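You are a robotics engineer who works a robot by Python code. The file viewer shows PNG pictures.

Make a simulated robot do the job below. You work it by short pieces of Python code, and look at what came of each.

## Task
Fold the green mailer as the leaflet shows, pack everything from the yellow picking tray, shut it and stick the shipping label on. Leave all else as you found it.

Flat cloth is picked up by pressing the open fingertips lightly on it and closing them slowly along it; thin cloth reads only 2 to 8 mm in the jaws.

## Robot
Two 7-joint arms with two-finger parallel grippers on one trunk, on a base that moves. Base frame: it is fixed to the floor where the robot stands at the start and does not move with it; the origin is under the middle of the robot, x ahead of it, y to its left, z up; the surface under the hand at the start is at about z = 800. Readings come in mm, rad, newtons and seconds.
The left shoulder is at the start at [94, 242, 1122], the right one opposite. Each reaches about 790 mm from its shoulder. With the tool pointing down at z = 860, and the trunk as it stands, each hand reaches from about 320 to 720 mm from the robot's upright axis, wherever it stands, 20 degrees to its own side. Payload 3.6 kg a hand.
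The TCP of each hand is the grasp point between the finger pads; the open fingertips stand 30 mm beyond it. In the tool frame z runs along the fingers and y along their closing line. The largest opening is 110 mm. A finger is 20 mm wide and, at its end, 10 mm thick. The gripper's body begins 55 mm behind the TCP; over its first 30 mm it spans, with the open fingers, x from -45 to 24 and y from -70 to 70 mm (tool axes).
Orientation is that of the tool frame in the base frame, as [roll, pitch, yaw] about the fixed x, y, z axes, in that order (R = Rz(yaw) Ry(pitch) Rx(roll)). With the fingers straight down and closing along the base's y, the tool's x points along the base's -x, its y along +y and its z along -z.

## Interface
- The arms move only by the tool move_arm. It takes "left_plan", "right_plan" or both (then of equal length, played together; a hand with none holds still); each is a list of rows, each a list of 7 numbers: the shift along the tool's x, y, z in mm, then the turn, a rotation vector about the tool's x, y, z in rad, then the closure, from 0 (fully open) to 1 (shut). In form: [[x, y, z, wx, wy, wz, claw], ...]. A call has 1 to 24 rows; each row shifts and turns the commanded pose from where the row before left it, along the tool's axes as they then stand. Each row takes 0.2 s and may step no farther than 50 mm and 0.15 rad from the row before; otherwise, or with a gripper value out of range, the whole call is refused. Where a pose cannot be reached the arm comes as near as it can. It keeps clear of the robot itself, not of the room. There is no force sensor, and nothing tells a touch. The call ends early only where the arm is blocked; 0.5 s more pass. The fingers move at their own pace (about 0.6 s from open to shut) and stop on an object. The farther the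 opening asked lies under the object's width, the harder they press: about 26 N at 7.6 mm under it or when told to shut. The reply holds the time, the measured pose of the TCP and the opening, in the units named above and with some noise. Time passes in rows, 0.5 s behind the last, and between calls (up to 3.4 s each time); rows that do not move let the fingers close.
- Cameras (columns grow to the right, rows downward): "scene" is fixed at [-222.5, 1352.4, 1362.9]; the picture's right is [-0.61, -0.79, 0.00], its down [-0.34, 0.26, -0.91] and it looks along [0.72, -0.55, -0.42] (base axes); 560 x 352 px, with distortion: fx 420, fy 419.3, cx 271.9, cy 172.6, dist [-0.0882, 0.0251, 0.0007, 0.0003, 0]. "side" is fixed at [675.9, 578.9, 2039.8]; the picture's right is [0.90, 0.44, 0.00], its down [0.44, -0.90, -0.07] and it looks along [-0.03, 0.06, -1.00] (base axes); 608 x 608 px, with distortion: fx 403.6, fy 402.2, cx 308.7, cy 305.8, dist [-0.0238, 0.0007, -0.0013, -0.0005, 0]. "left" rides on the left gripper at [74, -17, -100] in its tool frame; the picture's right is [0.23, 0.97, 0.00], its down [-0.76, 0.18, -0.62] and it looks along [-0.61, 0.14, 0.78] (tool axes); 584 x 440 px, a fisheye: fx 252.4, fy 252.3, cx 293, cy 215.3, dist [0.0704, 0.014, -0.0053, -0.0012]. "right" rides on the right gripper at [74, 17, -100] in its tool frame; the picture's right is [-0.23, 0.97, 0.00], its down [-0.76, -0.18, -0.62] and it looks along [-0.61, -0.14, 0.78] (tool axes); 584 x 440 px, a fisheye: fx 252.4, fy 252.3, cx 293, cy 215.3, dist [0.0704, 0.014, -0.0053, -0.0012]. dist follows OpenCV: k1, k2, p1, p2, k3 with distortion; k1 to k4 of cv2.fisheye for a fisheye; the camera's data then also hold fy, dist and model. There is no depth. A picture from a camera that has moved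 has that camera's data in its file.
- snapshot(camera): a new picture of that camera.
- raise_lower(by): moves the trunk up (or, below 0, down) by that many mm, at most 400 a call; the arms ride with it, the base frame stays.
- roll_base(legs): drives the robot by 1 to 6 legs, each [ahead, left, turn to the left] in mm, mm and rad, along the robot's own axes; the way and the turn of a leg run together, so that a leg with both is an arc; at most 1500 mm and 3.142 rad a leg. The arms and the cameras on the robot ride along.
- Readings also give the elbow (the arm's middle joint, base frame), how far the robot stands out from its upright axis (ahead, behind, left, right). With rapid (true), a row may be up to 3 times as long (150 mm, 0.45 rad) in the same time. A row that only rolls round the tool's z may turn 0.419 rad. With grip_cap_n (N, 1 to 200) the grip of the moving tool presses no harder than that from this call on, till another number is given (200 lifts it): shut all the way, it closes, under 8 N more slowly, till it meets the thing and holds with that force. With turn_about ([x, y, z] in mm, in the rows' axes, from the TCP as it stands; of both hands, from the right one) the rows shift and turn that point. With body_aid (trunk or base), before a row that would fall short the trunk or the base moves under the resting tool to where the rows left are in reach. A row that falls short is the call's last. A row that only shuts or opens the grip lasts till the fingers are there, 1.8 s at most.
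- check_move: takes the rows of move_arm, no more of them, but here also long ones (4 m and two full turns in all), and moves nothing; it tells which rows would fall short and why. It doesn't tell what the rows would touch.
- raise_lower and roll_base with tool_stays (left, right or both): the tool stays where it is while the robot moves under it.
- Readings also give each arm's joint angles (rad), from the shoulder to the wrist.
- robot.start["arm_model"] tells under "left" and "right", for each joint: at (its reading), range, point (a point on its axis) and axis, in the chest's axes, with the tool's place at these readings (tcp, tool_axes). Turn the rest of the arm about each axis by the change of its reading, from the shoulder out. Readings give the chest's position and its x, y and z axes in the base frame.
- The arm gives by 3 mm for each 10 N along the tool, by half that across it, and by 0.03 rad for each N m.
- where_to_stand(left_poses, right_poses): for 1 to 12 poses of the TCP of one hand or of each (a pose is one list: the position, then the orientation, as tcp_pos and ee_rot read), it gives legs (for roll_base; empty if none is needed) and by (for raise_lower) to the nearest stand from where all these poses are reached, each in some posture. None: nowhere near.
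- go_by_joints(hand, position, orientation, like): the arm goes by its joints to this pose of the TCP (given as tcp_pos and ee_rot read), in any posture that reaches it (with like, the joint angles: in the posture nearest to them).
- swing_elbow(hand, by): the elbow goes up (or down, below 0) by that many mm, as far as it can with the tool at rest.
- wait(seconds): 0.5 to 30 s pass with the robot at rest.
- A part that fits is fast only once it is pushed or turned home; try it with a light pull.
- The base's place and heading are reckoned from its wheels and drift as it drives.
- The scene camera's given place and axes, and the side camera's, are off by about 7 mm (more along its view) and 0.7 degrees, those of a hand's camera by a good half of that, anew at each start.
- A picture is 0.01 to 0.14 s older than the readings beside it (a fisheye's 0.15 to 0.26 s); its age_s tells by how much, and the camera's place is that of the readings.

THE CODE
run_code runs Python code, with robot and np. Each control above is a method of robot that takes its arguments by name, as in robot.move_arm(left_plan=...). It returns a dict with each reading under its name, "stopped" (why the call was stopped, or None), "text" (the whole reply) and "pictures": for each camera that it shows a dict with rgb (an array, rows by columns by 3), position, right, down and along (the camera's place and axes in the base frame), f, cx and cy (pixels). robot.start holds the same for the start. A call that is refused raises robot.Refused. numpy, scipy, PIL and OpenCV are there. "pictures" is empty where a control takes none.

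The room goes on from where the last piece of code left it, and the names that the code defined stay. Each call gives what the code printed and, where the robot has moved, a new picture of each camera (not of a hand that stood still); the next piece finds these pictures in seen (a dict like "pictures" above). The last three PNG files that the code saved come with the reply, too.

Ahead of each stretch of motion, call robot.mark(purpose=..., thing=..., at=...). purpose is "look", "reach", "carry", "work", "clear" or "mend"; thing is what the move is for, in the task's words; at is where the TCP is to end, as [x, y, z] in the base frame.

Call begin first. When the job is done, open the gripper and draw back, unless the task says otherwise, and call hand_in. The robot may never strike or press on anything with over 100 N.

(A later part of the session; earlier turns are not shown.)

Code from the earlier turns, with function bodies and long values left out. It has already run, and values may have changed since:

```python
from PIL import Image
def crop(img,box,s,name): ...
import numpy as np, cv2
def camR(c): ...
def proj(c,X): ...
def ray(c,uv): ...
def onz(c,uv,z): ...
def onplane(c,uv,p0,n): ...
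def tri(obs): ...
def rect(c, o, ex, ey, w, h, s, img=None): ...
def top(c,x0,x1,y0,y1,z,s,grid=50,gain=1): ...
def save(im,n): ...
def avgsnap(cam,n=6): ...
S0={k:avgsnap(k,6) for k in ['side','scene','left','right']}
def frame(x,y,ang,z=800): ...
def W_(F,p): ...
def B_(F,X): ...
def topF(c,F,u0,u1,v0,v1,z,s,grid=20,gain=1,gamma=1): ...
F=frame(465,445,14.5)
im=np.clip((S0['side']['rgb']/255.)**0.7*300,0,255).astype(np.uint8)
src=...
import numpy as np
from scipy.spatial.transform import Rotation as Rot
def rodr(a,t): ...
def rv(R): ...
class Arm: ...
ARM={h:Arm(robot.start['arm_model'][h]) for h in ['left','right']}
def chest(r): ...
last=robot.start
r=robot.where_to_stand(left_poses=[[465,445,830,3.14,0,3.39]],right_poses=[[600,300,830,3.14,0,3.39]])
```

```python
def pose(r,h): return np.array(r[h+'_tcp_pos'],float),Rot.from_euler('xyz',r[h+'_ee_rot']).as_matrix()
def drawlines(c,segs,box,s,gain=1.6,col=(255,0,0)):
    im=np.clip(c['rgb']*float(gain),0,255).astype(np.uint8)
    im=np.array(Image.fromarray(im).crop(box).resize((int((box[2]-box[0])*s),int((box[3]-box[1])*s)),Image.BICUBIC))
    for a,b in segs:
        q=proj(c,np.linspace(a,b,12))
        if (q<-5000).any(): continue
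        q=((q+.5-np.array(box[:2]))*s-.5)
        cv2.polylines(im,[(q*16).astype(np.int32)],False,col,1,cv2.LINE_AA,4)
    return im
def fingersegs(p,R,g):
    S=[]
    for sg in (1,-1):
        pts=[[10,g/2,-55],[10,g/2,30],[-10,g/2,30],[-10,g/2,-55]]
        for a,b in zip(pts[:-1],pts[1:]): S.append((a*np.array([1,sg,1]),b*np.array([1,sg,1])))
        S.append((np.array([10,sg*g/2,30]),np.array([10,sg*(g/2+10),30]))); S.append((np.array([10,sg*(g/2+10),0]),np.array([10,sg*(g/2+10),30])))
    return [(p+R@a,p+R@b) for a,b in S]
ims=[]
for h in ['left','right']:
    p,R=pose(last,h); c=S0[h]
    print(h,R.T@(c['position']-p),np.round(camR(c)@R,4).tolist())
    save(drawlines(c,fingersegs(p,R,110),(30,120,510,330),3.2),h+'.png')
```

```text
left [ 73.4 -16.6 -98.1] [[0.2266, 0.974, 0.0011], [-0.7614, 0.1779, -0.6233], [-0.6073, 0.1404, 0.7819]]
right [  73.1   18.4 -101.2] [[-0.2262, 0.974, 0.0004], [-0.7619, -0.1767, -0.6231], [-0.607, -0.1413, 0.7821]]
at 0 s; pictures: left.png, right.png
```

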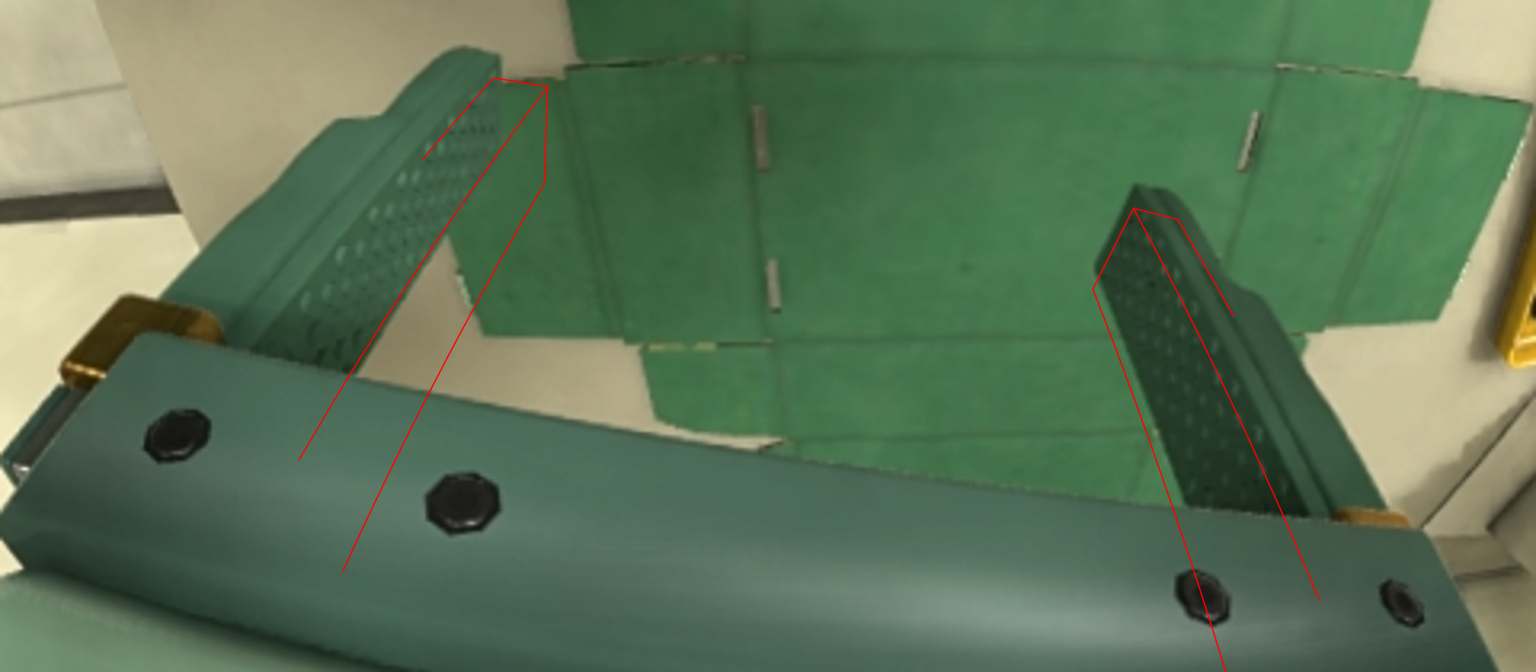

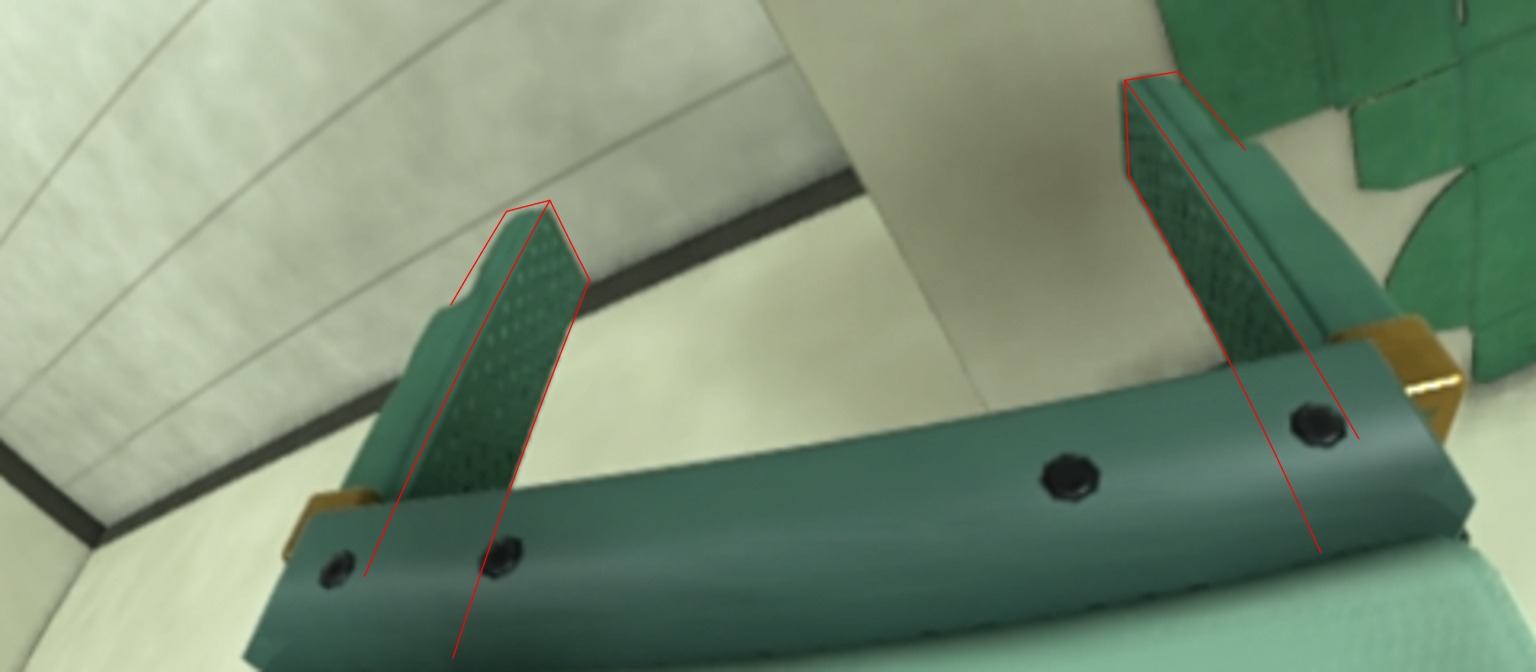

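```python
for i in range(4):
    r=robot.snapshot(camera='left'); print(list(r.keys()) if i==0 else '',r['pictures']['left']['position'],r.get('left_tcp_pos'))
from scipy.optimize import least_squares
from scipy.ndimage import map_coordinates, gaussian_filter
def adj(c,d):
    # d: shift (cam axes, mm), turn (cam axes, rad)
    c2=dict(c); R=camR(c); c2['position']=c['position']+np.array(d[:3])@R
    R2=Rot.from_rotvec(d[3:6]).as_matrix().T@R; U,_,Vt=np.linalg.svd(R2); R2=U@Vt
    c2['right'],c2['down'],c2['along']=R2; return c2
D0=dict(A=82,Uf=161.5,Vw=122.5,Vs=125.5,Ve=199,Vo=207,Vi=291,Ai0=78,Ai1=75,Ub=162,Vl=114.5,Vf=185,Ul=321,Ut=396,Vt=109,Uh=82,Uk=311,Uk2=290)
def flatsegs(D):
    # (a,b,kind): kind +1 outline (green to the left of a->b in u,v plane), 0 crease
    S=[]
    def add(a,b,k,m=True):
        S.append((a,b,k))
        if m: S.append(((b[0],-b[1]),(a[0],-a[1]),k))
    add((-D['Uf'],115),(-D['Uf'],18),1)
    add((-90,D['Ve']),(-138,D['Ve']),1); add((138,D['Ve']),(90,D['Ve']),1)
    add((20,D['Vi']),(-20,D['Vi']),1); add((72,D['Vi']),(62,D['Vi']),1); add((-62,D['Vi']),(-72,D['Vi']),1)
    add((-D['Ai1'],286),(-D['Ai0'],220),1); add((D['Ai0'],220),(D['Ai1'],286),1)
    add((284,D['Vf']),(240,D['Vf']),1); add((D['Uk'],125),(D['Uk2'],180),1)
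    add((D['Ut'],-90),(D['Ut'],90),1,False)
    add((D['Uh'],-110),(D['Uh'],110),0,False); add((-D['Uh'],-110),(-D['Uh'],110),0,False)
    add((D['Ub'],-105),(D['Ub'],105),0,False); add((D['Ul'],-100),(D['Ul'],100),0,False)
    add((92,D['Vw']),(152,D['Vw']),0); add((-92,D['Vw']),(-152,D['Vw']),0); add((180,D['Vl']),(305,D['Vl']),0); add((-18,D['Vs']),(18,D['Vs']),0)
    return S
def edgeobs(c,A,Bp,kind,inward,rng=3,step=3.,thr=None):
    im=c['rgb'].astype(float); 
    if '_g' not in c:
        c['_g']=gaussian_filter((im[...,1]-im[...,0]),0.6); c['_l']=gaussian_filter(im[...,1],0.6)
    q=proj(c,np.array([A,Bp])); 
    if (q<-5000).any(): return np.zeros((0,2))
    n=int(np.clip(np.linalg.norm(q[1]-q[0])/step,2,14)); out=[]
    for t in (np.arange(n)+.5)/n:
        X=A+(Bp-A)*t; d=(Bp-A)/np.linalg.norm(Bp-A); p0,p1,p2=proj(c,np.array([X,X+d,X+inward]))
        tg=(p1-p0)/np.linalg.norm(p1-p0); nr=np.array([-tg[1],tg[0]]); nr*=np.sign(nr@(p2-p0))
        if not(5<p0[0]<im.shape[1]-5 and 5<p0[1]<im.shape[0]-5): continue
        ss=np.arange(-rng-1,rng+1.01,.1); pts=p0+ss[:,None,None]*nr+np.array([-1.5,0,1.5])[None,:,None]*tg
        f=map_coordinates(c['_g'] if kind else c['_l'],[pts[...,1],pts[...,0]],order=3,prefilter=False).mean(1)
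        g=(f[20:]-f[:-20]) if kind else (f[20:]+f[:-20]-2*f[10:-10])
        i=np.argmax(g)
        if 0<i<len(g)-1 and g[i]>(thr or (10 if kind else 1.5)): out.append(p0+ss[i+10]*nr)
    return np.array(out).reshape(-1,2)
def segres(c,A,Bp,obs):
    n=np.cross(A-c['position'],Bp-c['position']); n/=np.linalg.norm(n); return ray(c,obs)@n*c['f']
# first rough alignment from hand-picked points (rectified pictures)
def unrect(c,F,u1,v1,s,pts,z=0): 
    pts=np.array(pts,float); return proj(c,W_(F,np.c_[u1-pts[:,1]/s,v1-pts[:,0]/s,np.full(len(pts),z)]))
model=np.array([[-75,291],[75,291],[75,-291],[-75,-291],[-161.5,122.5],[-161.5,-122.5],[290,185],[290,-185],[82,122.5],[82,-122.5],[162,-114.5]],float)
picks={'side':(440,[[91,1023],[93,728],[1262,727],[1262,1028],[432,1199],[922,1203],[307,298],[1051,298],[432,713],[921,713],[908,552]]),
'scene':(460,[None,[98,711],[1281,705],[1270,1012],[429,1191],[922,1191],[316,271],[1072,271],[441,698],[934,696],[918,528]]),
'left':(240,[[98,638],[99,333],[1292,336],None,[441,816],[943,819],None,None,None,[945,322],None]),
'right':(440,[None,None,None,[1281,1035],None,[944,1198],[337,313],None,None,[941,722],[928,563]])}
PK={}
for k,(u1,pl) in picks.items():
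    idx=[i for i,p in enumerate(pl) if p]; PK[k]=(idx,unrect(S0[k],F,u1,340,2,[pl[i] for i in idx]))
FT={'left':np.array([[500,55],[499,160],[1136,186],[1095,266]])/3.2+[30,120]-.5,'right':np.array([[547,207],[589,284],[1121,80],[1128,178]])/3.2+[30,120]-.5}
tipc=np.array([[10,-55,30],[-10,-55,30],[10,55,30],[-10,55,30]],float)
MOUNT={'left':(np.array([74,-17,-100.]),None),'right':(np.array([74,17,-100.]),None)}
for h in MOUNT:
    p,R=pose(last,h); M=np.array([[0.2266,0.974,0],[-0.7616,0.1773,-0.6232],[-0.6071,0.1409,0.782]])
    if h=='right': M=M*np.array([[-1,1,-1],[1,-1,1],[1,-1,1]])
    U,_,Vt=np.linalg.svd(M); MOUNT[h]=(MOUNT[h][0],U@Vt)
def toolcam(h):
    c=dict(S0[h]); c['position']=MOUNT[h][0]; c['right'],c['down'],c['along']=MOUNT[h][1]; return c
cams=['side','scene','left','right']
SIG={'side':[5,5,9,.008,.008,.008],'scene':[5,5,9,.008,.008,.008],'left':[3,3,5,.005,.005,.005],'right':[3,3,5,.005,.005,.005]}
def res0(x):
    Fx=frame(*x[:4]); o=[(x[3]-802)/5]
    for i,k in enumerate(cams):
        d=x[5+6*i:11+6*i]; c=adj(S0[k],d); idx,uv=PK[k]
        o+=list(((proj(c,W_(Fx,np.c_[model[idx]*x[4],np.zeros(len(idx))]))-uv)/.5).ravel()); o+=list(d/SIG[k])
        if k in FT: o+=list(((proj(adj(toolcam(k),d),tipc)-FT[k])/.7).ravel())
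    return np.array(o)
s0=least_squares(res0,np.r_[465,445,14.5,802,1,np.zeros(24)],x_scale='jac')
np.set_printoptions(precision=3); print(s0.x[:5],s0.cost); print(s0.x[5:].reshape(4,6)); print(res0(s0.x).round(1))
```

```text
['stopped', 'text', 'taken', 'pictures'] [ 273.   307.9 1144.7] None
 [ 273.   307.9 1144.7] None
 [ 273.   307.9 1144.7] None
 [ 273.   307.9 1144.7] None
[469.845 441.925  14.18  797.476   1.004] 36.19354670693676
[[ 0.518  2.599  0.866 -0.003  0.001  0.003]
 [ 7.25  -0.05  -1.34  -0.007  0.012 -0.004]
 [ 3.637  1.497 14.079 -0.004  0.001  0.002]
 [ 1.92   0.772 -0.841  0.001 -0.001  0.006]]
[-0.9 -1.3  0.4  0.7  0.4 -0.3 -0.5 -0.1 -0.6 -0.5 -0.5  0.4  0.2  1.   0.5  0.5 -0.4  0.2  0.1 -0.3  0.7 -0.3 -0.2  0.1  0.5  0.1 -0.4  0.2  0.4  0.4  0.2
 -0.   0.7  0.1  0.3  0.6 -0.3 -0.2 -0.4  0.4 -0.3 -1.2 -0.  -0.8  0.2 -0.3 -0.1  1.3 -0.1  1.5 -0.  -0.1 -0.9  1.5 -0.5 -0.1 -0.3 -0.9 -0.   0.9 -0.   0.1
 -0.3  0.1  0.3  0.1  0.5  1.2  0.5  2.8 -0.9  0.3  0.5 -0.  -0.8  0.4 -0.4  0.4 -1.2 -0.8  2.6  2.4  1.2 -1.  -3.7 -0.3  0.9 -1.4  1.3 -0.2  0.5  0.6  0.3
 -0.2  0.2 -0.2  1.2  0.6 -0.7 -0.1  0.3  0.3  0.8 -0.7 -0.4]
at 0 s; pictures: none, as the robot has not moved
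```

```python
keys=list(D0); 
x=np.r_[s0.x[:4],[D0[k] for k in keys],s0.x[5:]]; nk=len(keys)
SIG={'side':[6,6,14,.008,.008,.008],'scene':[6,6,14,.008,.008,.008],'left':[3.5,3.5,10,.005,.005,.005],'right':[3.5,3.5,10,.005,.005,.005]}
def fmask(c,h,obs,g=110):
    # drop points that fall on own gripper
    if h not in ('left','right') or len(obs)==0: return obs
    m=GM[h]; return obs[~m[obs[:,1].round().astype(int),obs[:,0].round().astype(int)]]
GM={}
for h,polys in {'left':[[(0,230),(75,215),(150,152),(178,130),(192,136),(190,175),(150,232),(290,255),(392,275),(368,203),(384,172),(400,176),(430,210),(480,282),(510,350),(584,440),(0,440)]],
 'right':[[(0,440),(100,280),(190,180),(220,205),(195,270),(410,232),(378,176),(376,140),(400,140),(430,162),(490,222),(584,440)]]}.items():
    m=np.zeros((440,584),np.uint8); cv2.fillPoly(m,[np.array(p,np.int32) for p in polys],1); GM[h]=cv2.dilate(m,np.ones((5,5)))>0
# finger edges
def fedge(): return [(np.array([10,s*55,26.]),np.array([10,s*55,-10.])) for s in (1,-1)]
for it in range(3):
    Fx=frame(*x[:4]); D=dict(zip(keys,x[4:4+nk])); OBS={}
    for i,k in enumerate(cams):
        c=adj(S0[k],x[4+nk+6*i:10+nk+6*i]); OBS[k]=[]
        for a,b,kind in flatsegs(D):
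            A=W_(Fx,[*a,0]); Bp=W_(Fx,[*b,0]); d=(Bp-A)/np.linalg.norm(Bp-A); inw=np.cross([0,0,1],d)
            OBS[k].append(fmask(c,k,edgeobs(c,A,Bp,kind,inw,rng=2 if it==0 else 1.5)))
    def res1(x):
        Fx=frame(*x[:4]); D=dict(zip(keys,x[4:4+nk])); o=[[(x[3]-802)/6],(x[4:4+nk]-[D0[k] for k in keys])/5]; S=flatsegs(D)
        for i,k in enumerate(cams):
            d=x[4+nk+6*i:10+nk+6*i]; c=adj(S0[k],d); o.append(d/SIG[k])
            for (a,b,kind),ob in zip(S,OBS[k]):
                if len(ob): o.append(segres(c,W_(Fx,[*a,0]),W_(Fx,[*b,0]),ob)/(.6))
            if k in FT: o.append(((proj(adj(toolcam(k),d),tipc)-FT[k])/.6).ravel())
        return np.concatenate(o)
    s1=least_squares(res1,x,x_scale='jac',loss='soft_l1'); x=s1.x
    print(x[:4],s1.cost,[sum(len(o) for o in OBS[k]) for k in cams])
D=dict(zip(keys,x[4:4+nk])); print({k:round(v,1) for k,v in D.items()}); print(x[4+nk:].reshape(4,6))
print(np.sqrt(np.diag(np.linalg.inv(s1.jac.T@s1.jac)))[:4])
CAL={k:x[4+nk+6*i:10+nk+6*i] for i,k in enumerate(cams)}; F0=frame(*x[:4])
for k in cams:
    c=adj(S0[k],CAL[k]); print(k,[ (j,round(float(np.median(segres(c,W_(F0,[*a,0]),W_(F0,[*b,0]),ob))),1)) for j,((a,b,kind),ob) in enumerate(zip(flatsegs(D),OBS[k])) if len(ob)])
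    if k in FT: print(proj(adj(toolcam(k),CAL[k]),tipc)-FT[k])
```

```text
[469.225 442.42   14.317 797.262] 38.612708634382024 [220, 186, 146, 142]
[469.229 442.508  14.313 797.259] 37.10125911564387 [220, 185, 146, 142]
[469.242 442.527  14.313 797.27 ] 37.04932637265742 [220, 185, 146, 142]
{'A': np.float64(82.0), 'Uf': np.float64(162.2), 'Vw': np.float64(122.6), 'Vs': np.float64(125.5), 'Ve': np.float64(199.7), 'Vo': np.float64(207.0), 'Vi': np.float64(293.3), 'Ai0': np.float64(78.4), 'Ai1': np.float64(75.9), 'Ub': np.float64(162.6), 'Vl': np.float64(114.5), 'Vf': np.float64(186.0), 'Ul': np.float64(322.3), 'Ut': np.float64(397.8), 'Vt': np.float64(109.0), 'Uh': np.float64(81.7), 'Uk': np.float64(312.7), 'Uk2': np.float64(292.9)}
[[ 3.625  2.991  0.652 -0.002 -0.001 -0.   ]
 [ 8.652  8.088  2.985 -0.002  0.011 -0.005]
 [ 3.505  1.388 14.057 -0.004  0.003  0.001]
 [ 1.84   0.228 -0.562 -0.002 -0.     0.006]]
[0.811 0.841 0.11  0.981]
side [(0, -0.0), (1, -0.0), (2, -0.0), (3, -0.0), (4, -0.1), (5, -0.0), (6, -0.2), (7, -0.1), (8, -0.1), (9, -0.0), (10, -0.0), (11, -0.0), (12, -0.2), (13, -0.1), (14, -0.0), (15, 0.1), (16, -0.1), (17, 0.1), (18, 0.0), (19, 0.0), (20, 0.1), (21, -0.1), (22, -0.2), (23, -0.1), (24, -0.0), (25, -0.2), (27, 0.1), (28, -0.1), (29, 0.0), (30, 0.0), (31, -0.2), (32, -0.1)]
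scene [(0, 0.1), (1, -0.1), (2, -0.2), (3, 0.0), (4, -0.1), (5, -0.0), (6, 0.4), (7, -0.2), (8, 0.2), (9, -0.1), (11, 0.2), (12, -0.0), (13, -0.0), (14, 0.2), (15, 0.1), (16, -0.1), (17, 0.0), (18, 0.1), (19, 0.0), (20, 0.0), (21, -0.1), (22, -0.1), (23, -0.0), (24, -0.0), (25, -0.2), (26, 0.0), (27, 0.0), (28, -0.1), (29, 0.1), (30, 0.1), (31, -0.0), (32, -0.0)]
left [(0, 0.0), (1, 0.0), (2, -0.0), (3, 0.0), (5, 0.3), (6, -0.1), (8, 0.0), (9, -0.1), (10, -0.1), (12, -0.2), (13, -0.0), (14, 0.2), (15, 0.1), (21, -0.2), (22, -0.1), (23, 0.1), (26, 0.3), (27, -0.1), (29, 0.1), (31, -0.4), (32, 0.2)]
[[ 0.054 -0.459]
 [ 0.254 -0.134]
 [ 0.223 -0.327]
 [-0.678  2.323]]
right [(3, 0.0), (5, 0.0), (7, 0.1), (11, 0.1), (13, -0.0), (15, 0.2), (18, -0.1), (20, -0.2), (21, -0.0), (22, 0.1), (23, -0.0), (24, 0.1), (25, -0.2), (26, 0.2), (28, -0.5), (29, 0.0), (30, 0.1), (32, 0.1)]
[[ 0.186 -0.432]
 [-0.262  0.3  ]
 [ 0.421  0.688]
 [-0.319 -0.103]]
at 0 s; pictures: none, as the robot has not moved
```

```python
src2=r'''
from matplotlib.path import Path as _MP
''' 
rad=np.radians
def unit(v): v=np.array(v,float); return v/np.linalg.norm(v)
def Rt(z,x):
    z=unit(z); x=np.array(x,float); x=unit(x-z*(x@z)); return np.c_[x,np.cross(z,x),z]
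def FR(F): return np.c_[F['u'],F['v'],[0,0,1]]
def toW(F,p,R): return W_(F,p),FR(F)@R
def toB(F,p,R): return B_(F,p),FR(F).T@R
EU,EV,EZ=np.eye(3)
# box model; z=0 is the card's top (inner) face; each panel: origin, e1 (outward), e2 (along hinge), n (inner normal), outline
ZH=-1.2
ST0=dict(f=0,b=0,eFL=0,eFR=0,eBL=0,eBR=0,sL=0,sR=0,aL=0,aR=0,iL=0,iR=0,lid=0,fL=0,fR=0,t=0)
def fold(e,n,a): a=rad(a); return e*np.cos(a)+n*np.sin(a), n*np.cos(a)-e*np.sin(a)
def panels(st):
    s={**ST0,**st}; P={}; z=np.array([0,0,ZH])
    P['base']=(z,EU,EV,EZ,[(-82,-125.5),(82,-125.5),(82,125.5),(-82,125.5)])
    for w,W,sg in (('f','F',-1),('b','B',1)):
        e,n=fold(sg*EU,EZ,s[w]); o=z+sg*81.7*EU
        P[w]=(o,e,EV,n,[(0,-122.6),(80.6,-122.6),(80.6,122.6),(0,122.6)])
        for S,sv in (('L',1),('R',-1)):
            e2,n2=fold(sv*EV,n,s['e'+W+S])
            P['e'+W+S]=(o+sv*122.6*EV,e2,e,n2,[(0,2.5),(77,4),(77,61),(54,73.5),(0,78)])
        if w=='b':
            o=o+80.9*e; e,n=fold(e,n,s['lid']); P['lid']=(o,e,EV,n,[(0,-114.5),(159.7,-114.5),(159.7,114.5),(0,114.5)])
            for S,sv in (('L',1),('R',-1)):
                e2,n2=fold(sv*EV,n,s['f'+S]); P['f'+S]=(o+sv*114.5*EV,e2,e,n2,[(0,4),(16,8),(32,19),(47,35),(60,53),(71.5,73),(71.5,128),(0,154)])
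            o=o+159.7*e; e,n=fold(e,n,s['t']); P['t']=(o,e,EV,n,[(0,-111),(62,-109),(72,-103),(75.5,-94),(75.5,94),(72,103),(62,109),(0,111)])
    for S,sv in (('L',1),('R',-1)):
        e,n=fold(sv*EV,EZ,s['s'+S]); o=z+sv*125.5*EV; P['s'+S]=(o,e,EU,n,[(0,-82.5),(83,-82.5),(83,82.5),(0,82.5)])
        o=o+83*e; e,n=fold(e,n,s['a'+S]); P['a'+S]=(o,e,EU,n,[(0,-78.5),(6.5,-78.5),(6.5,78.5),(0,78.5)])
        o=o+6.5*e; e,n=fold(e,n,s['i'+S]); P['i'+S]=(o,e,EU,n,[(0,-78.5),(78.3,-75.7),(78.3,75.7),(0,78.5)])
    return P
def pverts(p): o,e,e2,n,pl=p; pl=np.array(pl,float); return o+pl[:,:1]*e+pl[:,1:]*e2
def boxsegs(F,st,only=None):
    S=[]
    for k,p in panels(st).items():
        if only and k not in only: continue
        V=W_(F,pverts(p)); S+=[(V[i],V[(i+1)%len(V)]) for i in range(len(V))]
    return S
_SM={}
def psamples(k,p):
    if k not in _SM:
        pl=np.array(p[4],np.float32); g=[(a,b) for a in np.arange(pl[:,0].min(),pl[:,0].max(),6) for b in np.arange(pl[:,1].min(),pl[:,1].max(),6) if cv2.pointPolygonTest(pl,(float(a),float(b)),False)>0]
        for i in range(len(pl)):
            a,b=pl[i],pl[(i+1)%len(pl)]; g+=list(np.linspace(a,b,int(np.linalg.norm(b-a)/3)+2))
        _SM[k]=np.array(g)
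    g=_SM[k]; return p[0]+g[:,:1]*p[1]+g[:,1:]*p[2]
def gboxes(h,g):
    cy=-17 if h=='left' else 17; B={}
    for s,n in ((1,'+'),(-1,'-')):
        B['tip'+n]=((0,s*(g/2+5),15),(10,5,15)); B['fing'+n]=((0,s*(g/2+8),-27.5),(11,8,27.5))
    B['body']=((-10.5,0,-85),(34.5,71,30)); B['cam']=((78,cy,-105),(20,20,20)); B['strut']=((45,cy*.7,-118),(25,12,14)); B['neck']=((0,0,-140),(40,40,28))
    return B
def gsdf(h,g,p,R,X):
    Y=(X-p)@R; out={}
    for k,(c,e) in gboxes(h,g).items():
        q=np.abs(Y-c)-e; out[k]=float((np.linalg.norm(np.maximum(q,0),axis=1)+np.minimum(q.max(1),0)).min())
    out['wrist']=float(np.linalg.norm(Y-[0,0,-190],axis=1).min()-62)
    return out
def gpoints(h,g,p,R):
    P=[]
    for k,(c,e) in gboxes(h,g).items():
        G=np.array(np.meshgrid(*[np.linspace(-1,1,max(2,int(x/8)+1)) for x in e])).reshape(3,-1).T; P.append(np.array(c)+G*e)
    n=np.random.RandomState(0).randn(150,3); P.append(n/np.linalg.norm(n,axis=1,keepdims=True)*62+[0,0,-190])
    return p+np.concatenate(P)@R.T
def clear(h,g,p,R,st,lim=8,skip=()):
    o=[]
    for k,pn in panels(st).items():
        if k in skip: continue
        d=gsdf(h,g,p,R,psamples(k,pn)); j=min(d,key=d.get)
        if d[j]-1.2<lim: o.append(f"{k}:{j}:{d[j]-1.2:.0f}")
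    for k,(c,e) in gboxes(h,g).items():
        z=(p+R@c)[2]-np.abs(R[2])@e+2.4
        if z<lim and k[:3]!='tip': o.append(f"table:{k}:{z:.0f}")
    z=(p-190*R[:,2])[2]-62+2.4
    if z<lim: o.append(f"table:wrist:{z:.0f}")
    return o
def chest_at(Fb,u,v,hd=0,ch0=chest(robot.start)):
    a=rad(Fb['ang']+hd); Rz=rodr(EZ,a); o=W_(Fb,[u,v,0]); o[2]=0; return (o+Rz@ch0[0],Rz@ch0[1])
def slerp(R0,R1,t): return R0@Rot.from_rotvec(rv(R0.T@R1)*t).as_matrix()
def tip(pt,R,off=(0,0,30)): return np.array(pt,float)-R@np.array(off,float),R
def iksols(h,p,R,ch,n=60,seed=0):
    rs=np.random.RandomState(seed); A=ARM[h]; out=[]
    for i in range(n):
        q0=rs.uniform(A.lim[:,0],A.lim[:,1]); q0[:4]=[rs.uniform(.3,2.2),rs.uniform(.2,1.2),rs.uniform(-1.8,-.3),rs.uniform(.8,2)]
        q,e,er,P=A.ik(p,R,q0,ch)
        if e<.5 and er<.005: out.append((q,P[3]))
    return out
def earR(th,ph,beta=0,sv=-1):
    r,n=fold(EU,EZ,th); e,m=fold(sv*EV,n,ph); b=rad(beta)
    return Rt(-e*np.cos(b)-r*np.sin(b),r),r,e,m
FB=frame(*W_(F0,[-40,-60,0])[:2],F0['ang'],F0['o'][2]); ch=chest_at(FB,-500,0)
np.set_printoptions(precision=2)
def show(h,pR,ch=None,F=None):
    S=iksols(h,*toW(F or FB,*pR),ch or globals()['ch'],40)
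    for br in (1,-1):
        T=[s for s in S if s[0][5]*br>0]
        if T:
            T.sort(key=lambda s:s[1][2]); 
            for s in (T[0],T[len(T)//2],T[-1]): print('   ',s[0],B_(F or FB,s[1]).round(0))
    if not S: print('    none')
C=np.array([81.7,-122.6,ZH])
for th,ph,be in [(0,87,0),(0,45,0),(45,25,0),(90,0,20),(120,0,25)]:
    R,r,e,m=earR(th,ph,be); pt=C+r*42+e*40 if ph<80 else C+[40,-22,0]
    pR=tip(pt,R); print(th,ph,be,clear('right',2,*pR,dict(b=th,eBR=ph if ph<80 else 0))); show('right',pR)
print('holder'); R=Rt([np.sin(.52),0,-np.cos(.52)],[-1,0,0]); show('left',tip([-30,30,0],R))
print('front edge'); show('right',tip([-172,-60,0],Rt(-EZ,-EU)))
```

```text
0 87 0 ['eBR:tip+:-2']
    [ 1.06 -0.11 -0.12  1.08  2.24  2.49 -0.79] [-154. -204.  143.]
    [ 1.49  0.35 -1.39  1.08 -2.37  1.78  0.15] [-114. -322.  243.]
    [ 2.01  0.13 -2.56  1.08 -1.    1.06  0.23] [ -97. -266.  373.]
    [ 1.06 -0.13 -0.09  1.08  1.02 -2.5  -1.99] [-154. -199.  143.]
    [ 1.53  0.36 -1.48  1.08  1.93 -1.72 -1.9 ] [-112. -324.  254.]
    [ 1.94  0.21 -2.36  1.08  2.51 -1.16 -2.22] [ -97. -287.  356.]
0 45 0 ['eBR:tip+:-0']
    [ 1.04  0.01  0.23  1.02  2.86  2.44 -0.9 ] [-157. -252.  135.]
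    [ 1.36  0.59 -1.24  1.02 -1.56  1.45 -0.2 ] [-150. -391.  222.]
    [ 1.92  0.41 -2.56  1.02 -0.14  1.1  -0.65] [-113. -352.  344.]
    [ 1.04 -0.    0.26  1.02  1.58 -2.47 -2.15] [-156. -248.  136.]
    [ 1.65  0.59 -1.85  1.02  2.85 -1.2  -2.78] [-134. -393.  282.]
    [ 1.92 -0.15  2.57  1.02 -1.16 -1.67  2.84] [ -94. -210.  346.]
45 25 0 ['eBR:tip+:-0', 'iR:body:-1', 'table:body:-9']
    [ 0.67  0.12  0.23  1.35 -2.51  1.94 -1.2 ] [-243. -286.   61.]
    [ 0.99  0.82 -1.03  1.35 -0.97  0.93 -1.04] [-232. -453.  172.]
    [ 1.72  0.78 -2.25  1.35  0.29  0.86 -1.81] [-170. -446.  293.]
    [ 0.74 -0.08  0.51  1.35  1.79 -2.25 -3.  ] [-224. -232.   70.]
    [ 1.58  0.84 -2.01  1.35 -2.69 -0.81  1.94] [-185. -457.  269.]
    [ 1.86  0.67 -2.56  1.35 -2.04 -0.99  1.64] [-149. -422.  321.]
90 0 20 ['eBR:tip+:-0']
    [ 0.87  0.44 -0.31  1.08 -1.99  1.89 -2.09] [-208. -367.  117.]
    [ 1.31  0.75 -1.44  1.07 -0.84  1.36 -2.17] [-182. -433.  216.]
    [ 1.79  0.58 -2.51  1.07  0.1   1.37 -2.67] [-135. -399.  306.]
    [ 1.08  0.68 -0.97  1.07  2.75 -1.51  1.95] [-197. -420.  174.]
    [ 1.55  0.73 -1.92  1.07 -2.84 -1.3   1.51] [-163. -429.  258.]
    [ 1.81  0.56 -2.56  1.07 -2.21 -1.38  1.23] [-132. -394.  310.]
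120 0 25 ['eBR:tip-:-0', 'iR:body:-1', 'table:body:-2']
    [ 0.62  0.56 -0.29  1.47 -1.84  1.49 -2.24] [-272. -400.   90.]
    [ 1.13  0.94 -1.29  1.47 -0.84  0.9  -2.4 ] [-236. -477.  207.]
    [ 1.75  0.86 -2.25  1.47  0.09  0.82 -3.  ] [-185. -463.  300.]
    [ 0.77 -0.2   0.69  1.47  2.01 -2.82  2.33] [-221. -197.   77.]
    [ 1.62  0.91 -2.04  1.47 -2.85 -0.8   0.72] [-198. -472.  279.]
    [ 1.91  0.73 -2.57  1.47 -2.22 -0.93  0.36] [-162. -438.  333.]
holder
    [ 0.41 -0.12 -0.68  2.03  1.98  2.33  2.83] [-321.  187.   29.]
    [ 1.69  0.27 -1.95  2.03 -2.86  1.7  -1.72] [-100.  300.  288.]
    [ 2.29 -0.22 -2.54  2.03 -2.39  0.87 -0.84] [-132.  156.  451.]
    [ 0.43 -0.09 -0.7   2.03  0.61 -2.35  1.46] [-315.  194.   29.]
    [ 0.27 -0.32 -0.54  2.03  0.26 -2.17  1.06] [-362.  130.   36.]
    [ 2.15 -0.05 -2.4   2.03  1.27 -1.11  2.65] [-108.  207.  418.]
front edge
    [ 0.93  0.36 -1.18  2.24  2.86  2.76 -2.78] [-197. -325.  107.]
    [ 1.56  0.42 -1.77  2.24 -2.46  1.78 -1.83] [-117. -342.  257.]
    [ 2.45 -0.24 -2.56  2.24 -1.6   0.36 -1.18] [-156. -153.  494.]
    [ 1.17  0.42 -1.4   2.24  1.92 -2.31  2.55] [-160. -343.  160.]
    [ 1.61  0.41 -1.81  2.24  1.78 -1.72  2.4 ] [-113. -339.  269.]
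    [ 2.46 -0.24 -2.57  2.24  1.73 -0.35  2.13] [-158. -151.  495.]
at 0 s; pictures: none, as the robot has not moved
```

```python
CMD={h:pose(robot.start,h) for h in ARM}; GAP={'left':110.,'right':110.}
robot.mark(purpose='reach',thing='green mailer',at=[312,675,1046])
last=robot.roll_base(legs=[[-8,254.5,0.2526]])
print(last['text'])
```

```text
time_s: 2.6
left_tcp_pos: [211.9, 657.5, 1047.0]
left_ee_rot: [-3.141, 0.0, -2.88]
left_finger_gap: 110.0
left_joint angles: [1.738, 1.358, -1.058, 2.337, 2.859, -2.461, 1.99]
left_elbow: [1.0, 825.9, 1132.5]
right_tcp_pos: [388.2, 372.2, 1085.2]
right_ee_rot: [3.141, -0.002, -2.88]
right_finger_gap: 110.1
right_joint angles: [2.302, 0.201, -1.702, 1.634, -1.644, 1.848, -2.34]
right_elbow: [384.6, 80.7, 1275.4]
trunk travel left (down, up): [-239.0, 524.0]
robot x, y, heading: [-35.9, 256.5, 0.257]
stands out: [503.0, 291.0, 610.0, 334.0]
chest position: [33.1, 273.8, 1125.5]
chest axes: [[0.9451, 0.2523, -0.2078], [-0.2579, 0.9662, 0.0002], [0.2008, 0.0534, 0.9782]]
at 3 s; pictures: scene, right, left, side
```

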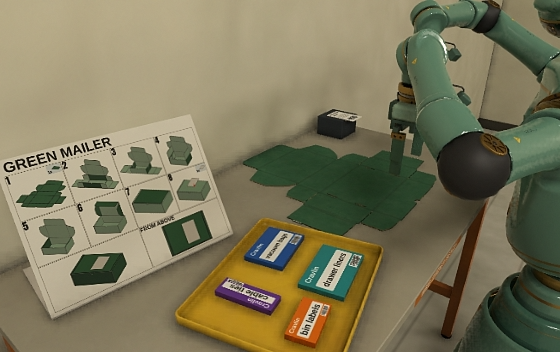

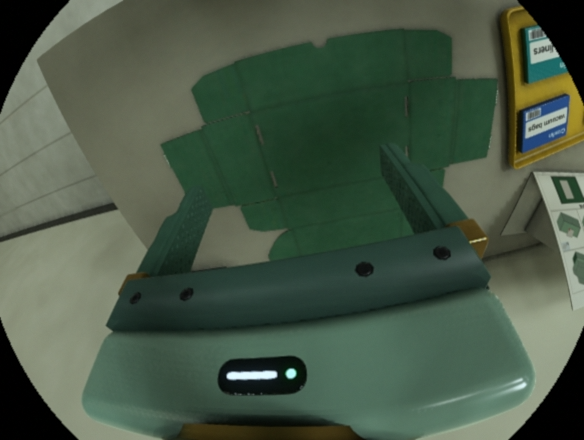

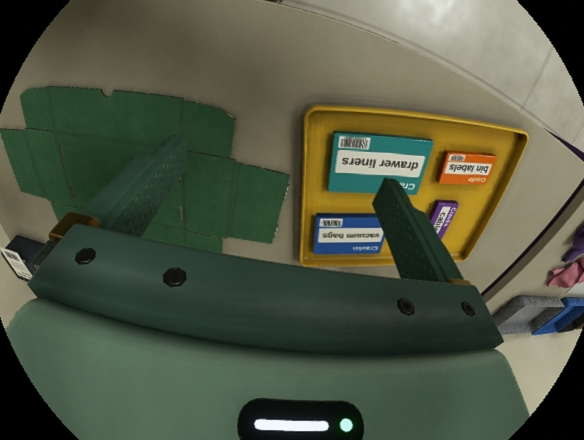

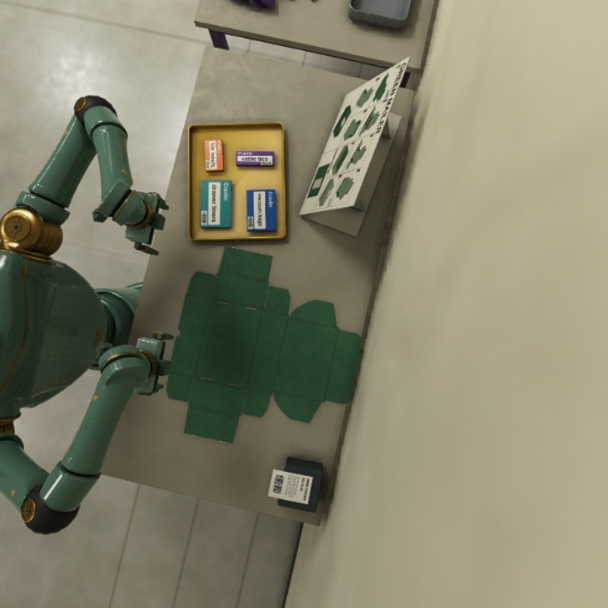

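```python
S1={k:avgsnap(k,6) for k in ['left','right']}
for h in ARM:
    p,R=pose(last,h); print(h,R.T@(S1[h]['position']-p),R.T@(seen[h]['position']-p))
def fitflat(cs,F,D=D,sel=None,fixz=None,rngs=(6,3,1.5,1.5),masks=None):
    x=np.array([*F['o'][:2],F['ang'],F['o'][2]]); S=flatsegs(D)
    if sel is not None: S=[s for s in S if sel(np.array(s[0]),np.array(s[1]))]
    for rng in rngs:
        Fx=frame(*x); O=[]
        for h,c in cs:
            for a,b,kind in S:
                if kind==0 and rng>3: continue
                A=W_(Fx,[*a,0]); Bp=W_(Fx,[*b,0]); inw=np.cross([0,0,1],unit(Bp-A))
                ob=fmask(c,h,edgeobs(c,A,Bp,kind,inw,rng=rng))
                if len(ob): O.append((c,a,b,ob))
        def f(x):
            Fx=frame(*x); return np.concatenate([segres(c,W_(Fx,[*a,0]),W_(Fx,[*b,0]),ob)/.4 for c,a,b,ob in O]+[[(x[3]-(fixz or F['o'][2]))/(.01 if fixz else 5)]])
        s=least_squares(f,x,x_scale='jac',loss='cauchy'); x=s.x
    r=f(x)*.4; print('fit',x,'n',len(r),'med',np.median(np.abs(r)).round(2)); return frame(*x)
for h in ARM: fitflat([(h,adj(S1[h],CAL[h]))],F0)
F1=fitflat([(h,adj(S1[h],CAL[h])) for h in ARM],F0)
save(drawlines(adj(S1['right'],CAL['right']),boxsegs(F1,{}),(130,10,584,290),3),'a.png')
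save(drawlines(adj(S1['left'],CAL['left']),[],(280,80,560,290),5,gain=1.2),'b.png')
```

```text
left [ 74.1  -17.38 -98.79] [ 74.1  -17.38 -98.79]
right [  73.06   16.77 -100.64] [  73.06   16.77 -100.64]
fit [470.21 450.76  14.49 796.6 ] n 135 med 0.16
fit [469.59 449.24  14.58 798.99] n 149 med 0.09
fit [469.65 450.25  14.52 797.91] n 276 med 0.19
at 3 s; pictures: a.png, b.png
```

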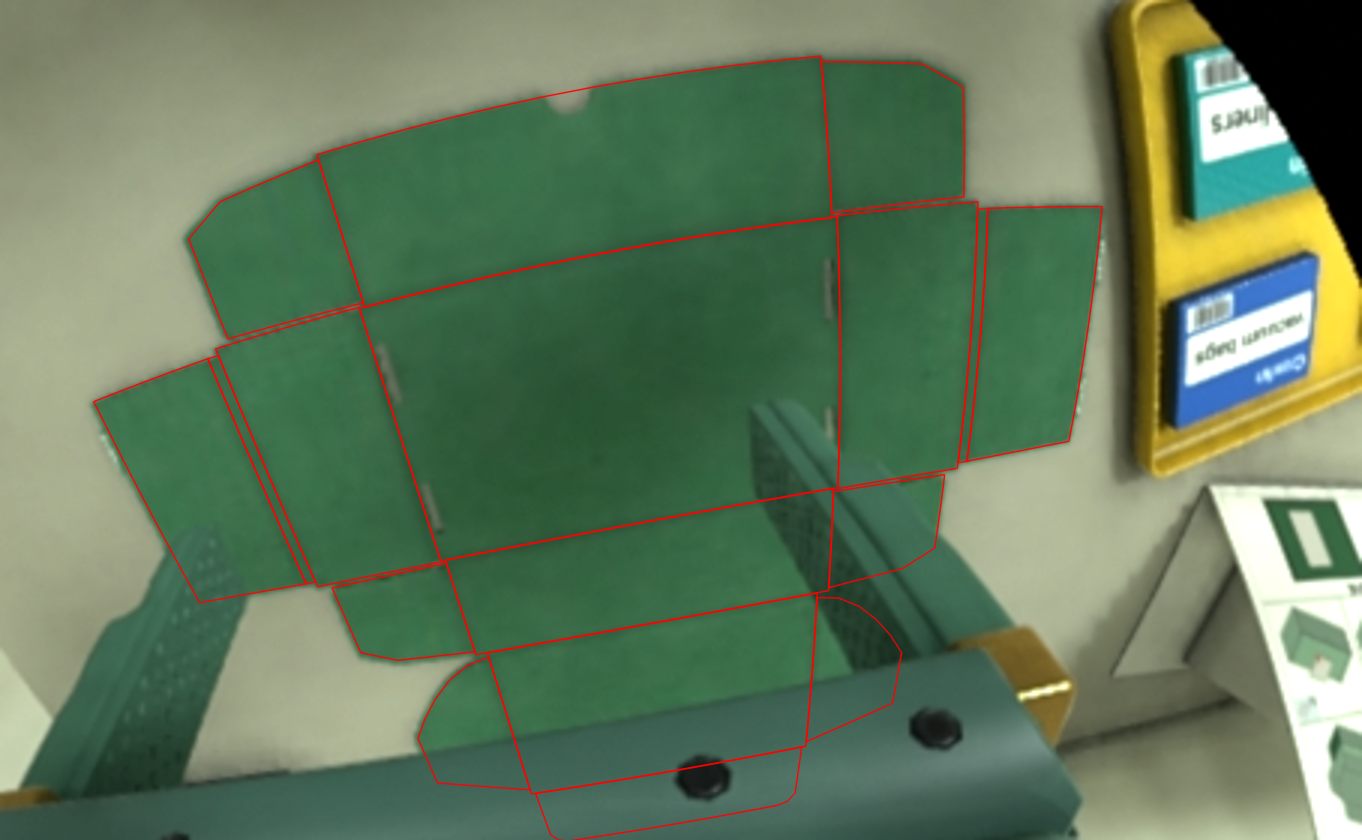

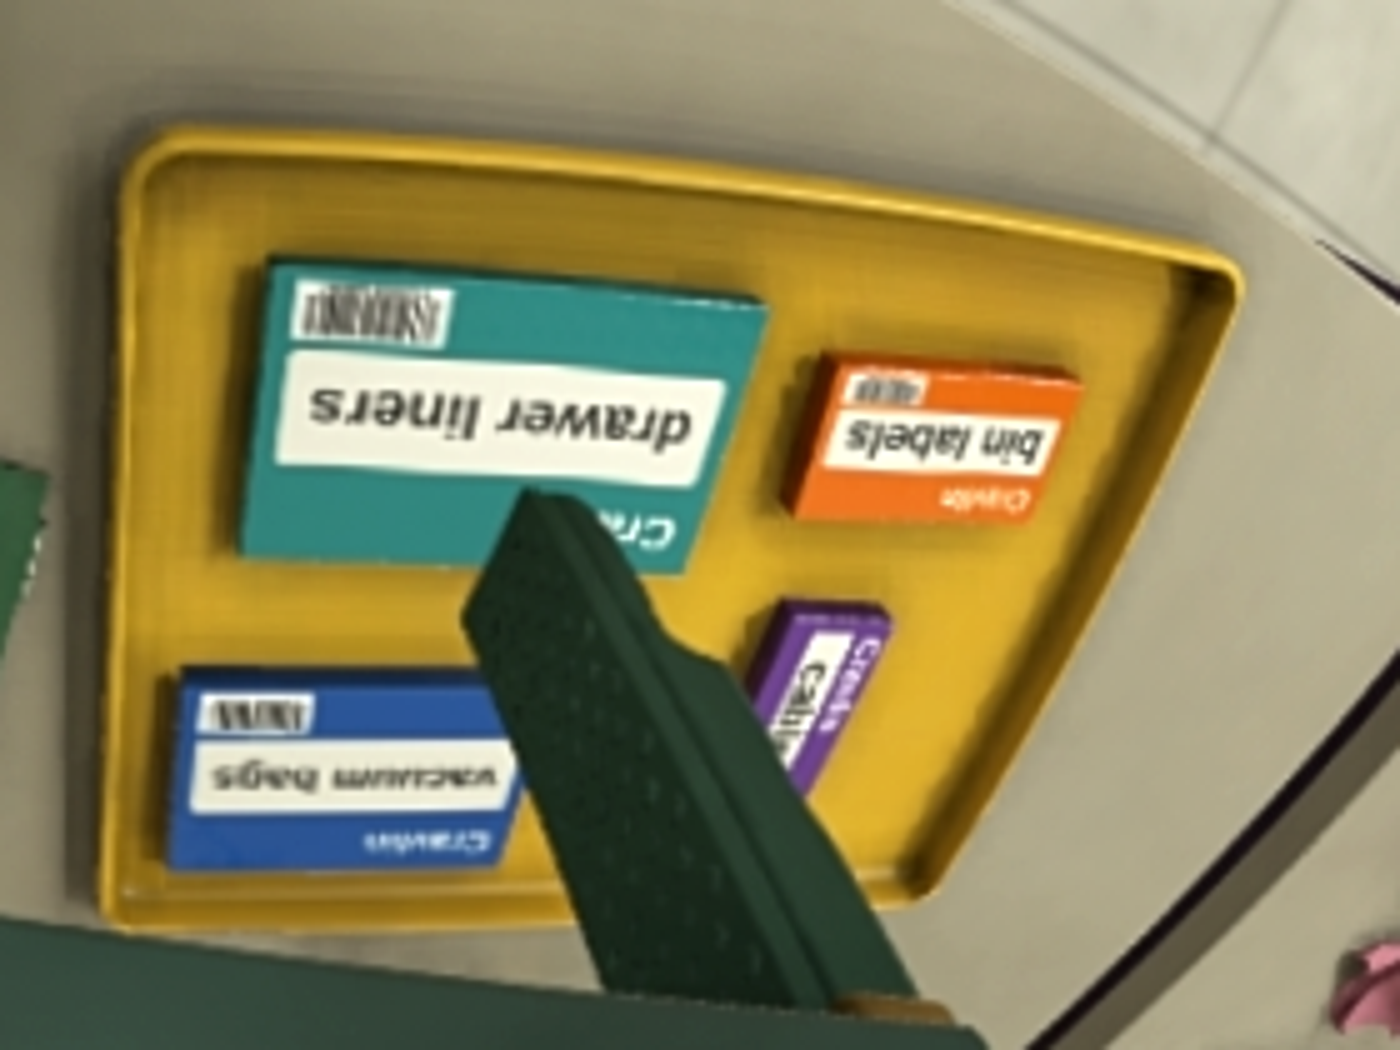

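```python
from scipy.interpolate import PchipInterpolator
def hcam(h,c,r=None,cal=None):
    p,R=pose(r or last,h); t=adj(toolcam(h),CAL[h] if cal is None else cal); c2={k:v for k,v in c.items()}
    c2['position']=p+R@t['position']
    for k in ('right','down','along'): c2[k]=R@t[k]
    return c2
FIX={'R':np.eye(3),'t':np.zeros(3)}
def setfix(Ftrue,Fodo):
    R=rodr(EZ,rad(Fodo['ang']-Ftrue['ang'])); FIX['R']=R; FIX['t']=Fodo['o']-R@Ftrue['o']
setfix(F0,F1)
def fcam(k,c):
    c2=adj(c,CAL[k]); c2['position']=FIX['R']@c2['position']+FIX['t']
    for a in ('right','down','along'): c2[a]=FIX['R']@c2[a]
    return c2
def look(n=4,which=('left','right','side','scene')):
    o={}
    for k in which:
        c=avgsnap(k,n); o[k]=hcam(k,c) if k in ARM else fcam(k,c)
    return o
CMD={h:pose(last,h) for h in ARM}
def plen(keys,vmax,wmax):
    return np.r_[0,np.cumsum([max(np.linalg.norm(b[0]-a[0])/vmax,np.linalg.norm(rv(a[1].T@b[1]))/wmax,1e-3) for a,b in zip(keys[:-1],keys[1:])])]
def smooth(keys,n=None,vmax=40,wmax=.135,ramp=1.5):
    s=plen(keys,vmax,wmax); n=n or int(np.ceil(s[-1]+ramp))
    t=(np.arange(n)+.5); w=np.minimum(1,np.minimum(t,n-t)/max(ramp,.01)); ss=np.cumsum(w)/w.sum()*s[-1]
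    fp=PchipInterpolator(s,np.array([k[0] for k in keys])) if len(keys)>2 else (lambda x: keys[0][0]+(keys[1][0]-keys[0][0])*x/s[-1])
    out=[]
    for x in ss:
        i=min(np.searchsorted(s,x,side='right')-1,len(keys)-2); f=(x-s[i])/(s[i+1]-s[i])
        out.append((np.array(fp(x)),slerp(keys[i][1],keys[i+1][1],f),keys[i][2]+(keys[i+1][2]-keys[i][2])*f))
    return out
def cur(h,F): return (*toB(F,*CMD[h]),GAP[h])
def torows(h,F,seq,start=None):
    p,R=start or CMD[h]; rows=[]
    for q,Q,g in seq:
        q,Q=toW(F,q,Q); rows.append([*(R.T@(q-p)),*rv(R.T@Q),float(np.clip(1-g/110,0,1))]); p,R=q,Q
    return [[float(x) for x in r] for r in rows]
def pad(L,R):
    if L and R:
        n=max(len(L),len(R)); L=L+[L[-1]]*(n-len(L)); R=R+[R[-1]]*(n-len(R))
    return L,R
def check(F,L=None,R=None):
    L,R=pad(L,R); kw={}
    for h,s in (('left',L),('right',R)):
        if s:
            rows=np.array(torows(h,F,s)); print(h,len(s),'rows, max step',np.linalg.norm(rows[:,:3],axis=1).max().round(1),np.linalg.norm(rows[:,3:6],axis=1).max().round(3))
            if len(s)>24: s=[s[i] for i in np.linspace(0,len(s)-1,24).round().astype(int)]
            kw[h+'_plan']=torows(h,F,s)
    print(robot.check_move(**kw)['text'])
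LOG=[]
def run(F,L=None,R=None,**kw):
    global last
    L,R=pad(L,R); n=len(L or R); m=int(np.ceil(n/24)); cuts=np.linspace(0,n,m+1).round().astype(int)
    for a,b in zip(cuts[:-1],cuts[1:]):
        k={h+'_plan':torows(h,F,s[a:b]) for h,s in (('left',L),('right',R)) if s}
        last=robot.move_arm(**k,**kw)
        for h,s in (('left',L),('right',R)):
            if s: CMD[h]=toW(F,*s[b-1][:2]); GAP[h]=s[b-1][2]
        LOG.append((dict(CMD),last))
        if last['stopped'] or 'short' in last['text']: print('STOPPED',last['text']); break
    state(F); return last['stopped']
def state(F):
    for h in ARM:
        p,R=toB(F,*pose(last,h)); pc,Rc=toB(F,*CMD[h])
        print(h,'tip',(p+30*R[:,2]).round(1),'err',(p-pc).round(1),(rv(R@Rc.T)*57.3).round(1),'gap',last[h+'_finger_gap'],'q',np.round(last[h+'_joint angles'],2),'elb',B_(F,last[h+'_elbow']).round(0))
    print('t',last['time_s'],'chest',last['chest position'])
def mark(purpose,thing,F,p): robot.mark(purpose=purpose,thing=thing,at=[round(float(x),1) for x in W_(F,p)])
def lean(a,az,x):
    # tool pointing down, its body leaning by a degrees toward azimuth az (0=+u, 90=+v)
    ax=np.array([-np.sin(rad(az)),np.cos(rad(az)),0]); return rodr(ax,rad(a))@Rt(-EZ,x)
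def K(pt,R,g,off=(0,0,30)): return (*tip(pt,R,off),g)
def xdir(az): return np.array([np.cos(rad(az)),np.sin(rad(az)),0])
def simik(h,F,seq,q=None,ch=None,every=1):
    q=np.array(last[h+'_joint angles']) if q is None else q; ch=ch or chest(last)
    for i,(p,R,g) in enumerate(seq):
        q,e,er,P=ARM[h].ik(*toW(F,p,R),q,ch,center=.15)
        if i%every==0 or e>1 or i==len(seq)-1: print(i,q.round(2),round(e,1),B_(F,P[3]).round(0))
    return q
def clearseq(h,seq,st,lim=8,skip=()):
    for i,(p,R,g) in enumerate(seq):
        c=clear(h,g,p,R,st(i) if callable(st) else st,lim,skip)
        if c: print(h,i,c)
def handgap(L,R):
    L,R=pad(L,R); return [round(min(gsdf('left',a[2],a[0],a[1],gpoints('right',b[2],b[0],b[1])).values())) for a,b in zip(L,R)]
print(B_(F1,[-35.9,256.5,0]),cur('left',F1),cur('right',F1))
RH=lean(30,180,-EU)
L=smooth([cur('left',F1),K([-60,90,90],slerp(cur('left',F1)[1],RH,.7),85,(10,0,30)),K([-25,0,12],RH,80,(10,0,30))],n=24)
R0=cur('right',F1)[1]
R=smooth([cur('right',F1),K([10,-210,170],Rt(-EZ,xdir(90)),110),K([85,-215,50],Rt(-EZ,EU),110)],n=24,ramp=1)
check(F1,L,R); simik('right',F1,R,every=4); simik('left',F1,L,every=4); print(handgap(L,R))
```

```text
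[-537.98  -60.85 -797.91] (array([-197.58,  265.24,  249.09]), array([[-1.  , -0.01,  0.  ],
       [-0.01,  1.  , -0.  ],
       [ 0.  , -0.  , -1.  ]]), 110.0) (array([-98.41, -55.15, 287.29]), array([[-1.  , -0.01, -0.  ],
       [-0.01,  1.  ,  0.  ],
       [ 0.  ,  0.  , -1.  ]]), 110.0)
left 24 rows, max step 17.6 0.024
right 24 rows, max step 23.3 0.137
every row is in reach
0 [ 2.29  0.23 -1.71  1.64 -1.66  1.85 -2.29] 0.0 [-173. -343.  473.]
4 [ 2.24  0.42 -1.77  1.68 -1.74  1.84 -1.9 ] 0.0 [-176. -401.  449.]
8 [ 2.16  0.52 -1.8   1.63 -1.83  1.84 -1.5 ] 0.0 [-178. -433.  422.]
12 [ 2.05  0.52 -1.8   1.52 -1.9   1.81 -1.04] 0.0 [-169. -432.  395.]
16 [ 1.95  0.47 -1.78  1.38 -1.95  1.77 -0.55] 0.0 [-158. -418.  366.]
20 [ 1.84  0.41 -1.77  1.22 -1.98  1.72 -0.07] 0.0 [-148. -400.  336.]
23 [ 1.78  0.37 -1.76  1.11 -2.    1.68  0.24] 0.0 [-144. -386.  317.]
0 [ 1.82  1.35 -1.16  2.33  2.8  -2.4   1.94] 0.0 [-359.  480.  339.]
4 [ 1.89  1.19 -1.38  2.31  2.44 -2.13  1.86] 0.0 [-312.  461.  346.]
8 [ 1.85  1.03 -1.48  2.28  2.15 -1.95  1.88] 0.0 [-266.  434.  340.]
12 [ 1.78  0.86 -1.54  2.22  1.88 -1.85  1.94] 0.0 [-226.  400.  325.]
16 [ 1.69  0.69 -1.6   2.14  1.64 -1.8   2.03] 0.0 [-194.  359.  300.]
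20 [ 1.58  0.52 -1.63  2.02  1.42 -1.78  2.1 ] 0.0 [-172.  313.  265.]
23 [ 1.5   0.43 -1.64  1.94  1.29 -1.79  2.13] 0.0 [-167.  285.  239.]
[187, 196, 206, 203, 200, 199, 198, 199, 202, 203, 199, 194, 192, 193, 195, 178, 164, 152, 144, 135, 125, 111, 99, 97]
at 3 s; pictures: scene, side
```

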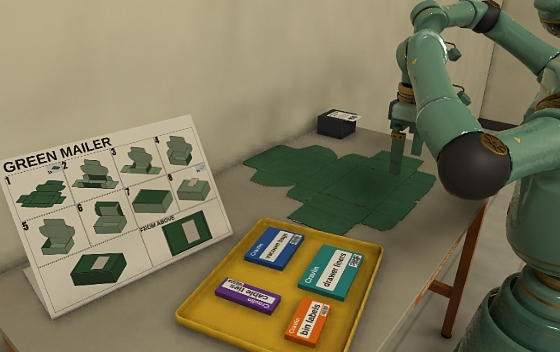

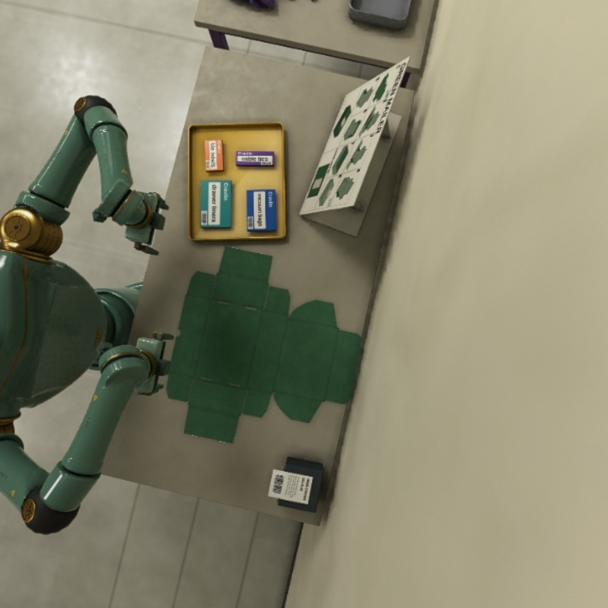

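```python
R=smooth([cur('right',F1),K([10,-200,170],Rt(-EZ,xdir(90)),110),K([80,-212,45],Rt(-EZ,EU),110)],n=24,ramp=1)
mark('reach','green mailer',F1,L[-1][0])
run(F1,L,R)
VIEWS=[('left',S0['left'],robot.start,0),('right',S0['right'],robot.start,0)]
S2={k:avgsnap(k,6) for k in ARM}; r2=last
for h in ARM: fitflat([(h,hcam(h,S2[h]))],F1)
for h in ARM: save(drawlines(hcam(h,S2[h]),[],(60,0,540,300),3),h+'.png')
```

```text
left tip [-16.2   0.3  17.2] err [0.2 0.1 0.2] [0.1 0.1 0.3] gap 80.2 q [ 1.13  0.38 -1.22  1.94  1.23 -2.1   1.99] elb [-205.  271.  149.]
right tip [  80.4 -213.2   45.3] err [ 0.5 -1.2  0.3] [0.1 0.1 0. ] gap 110.1 q [ 1.78  0.38 -1.78  1.14 -1.97  1.65  0.27] elb [-146. -389.  318.]
t 8.8 chest [33.2, 273.8, 1125.6]
fit [468.63 452.68  14.59 800.29] n 103 med 0.11
fit [463.97 452.12  14.59 800.59] n 57 med 0.08
at 9 s; pictures: scene, right, left, side, left.png, right.png
```

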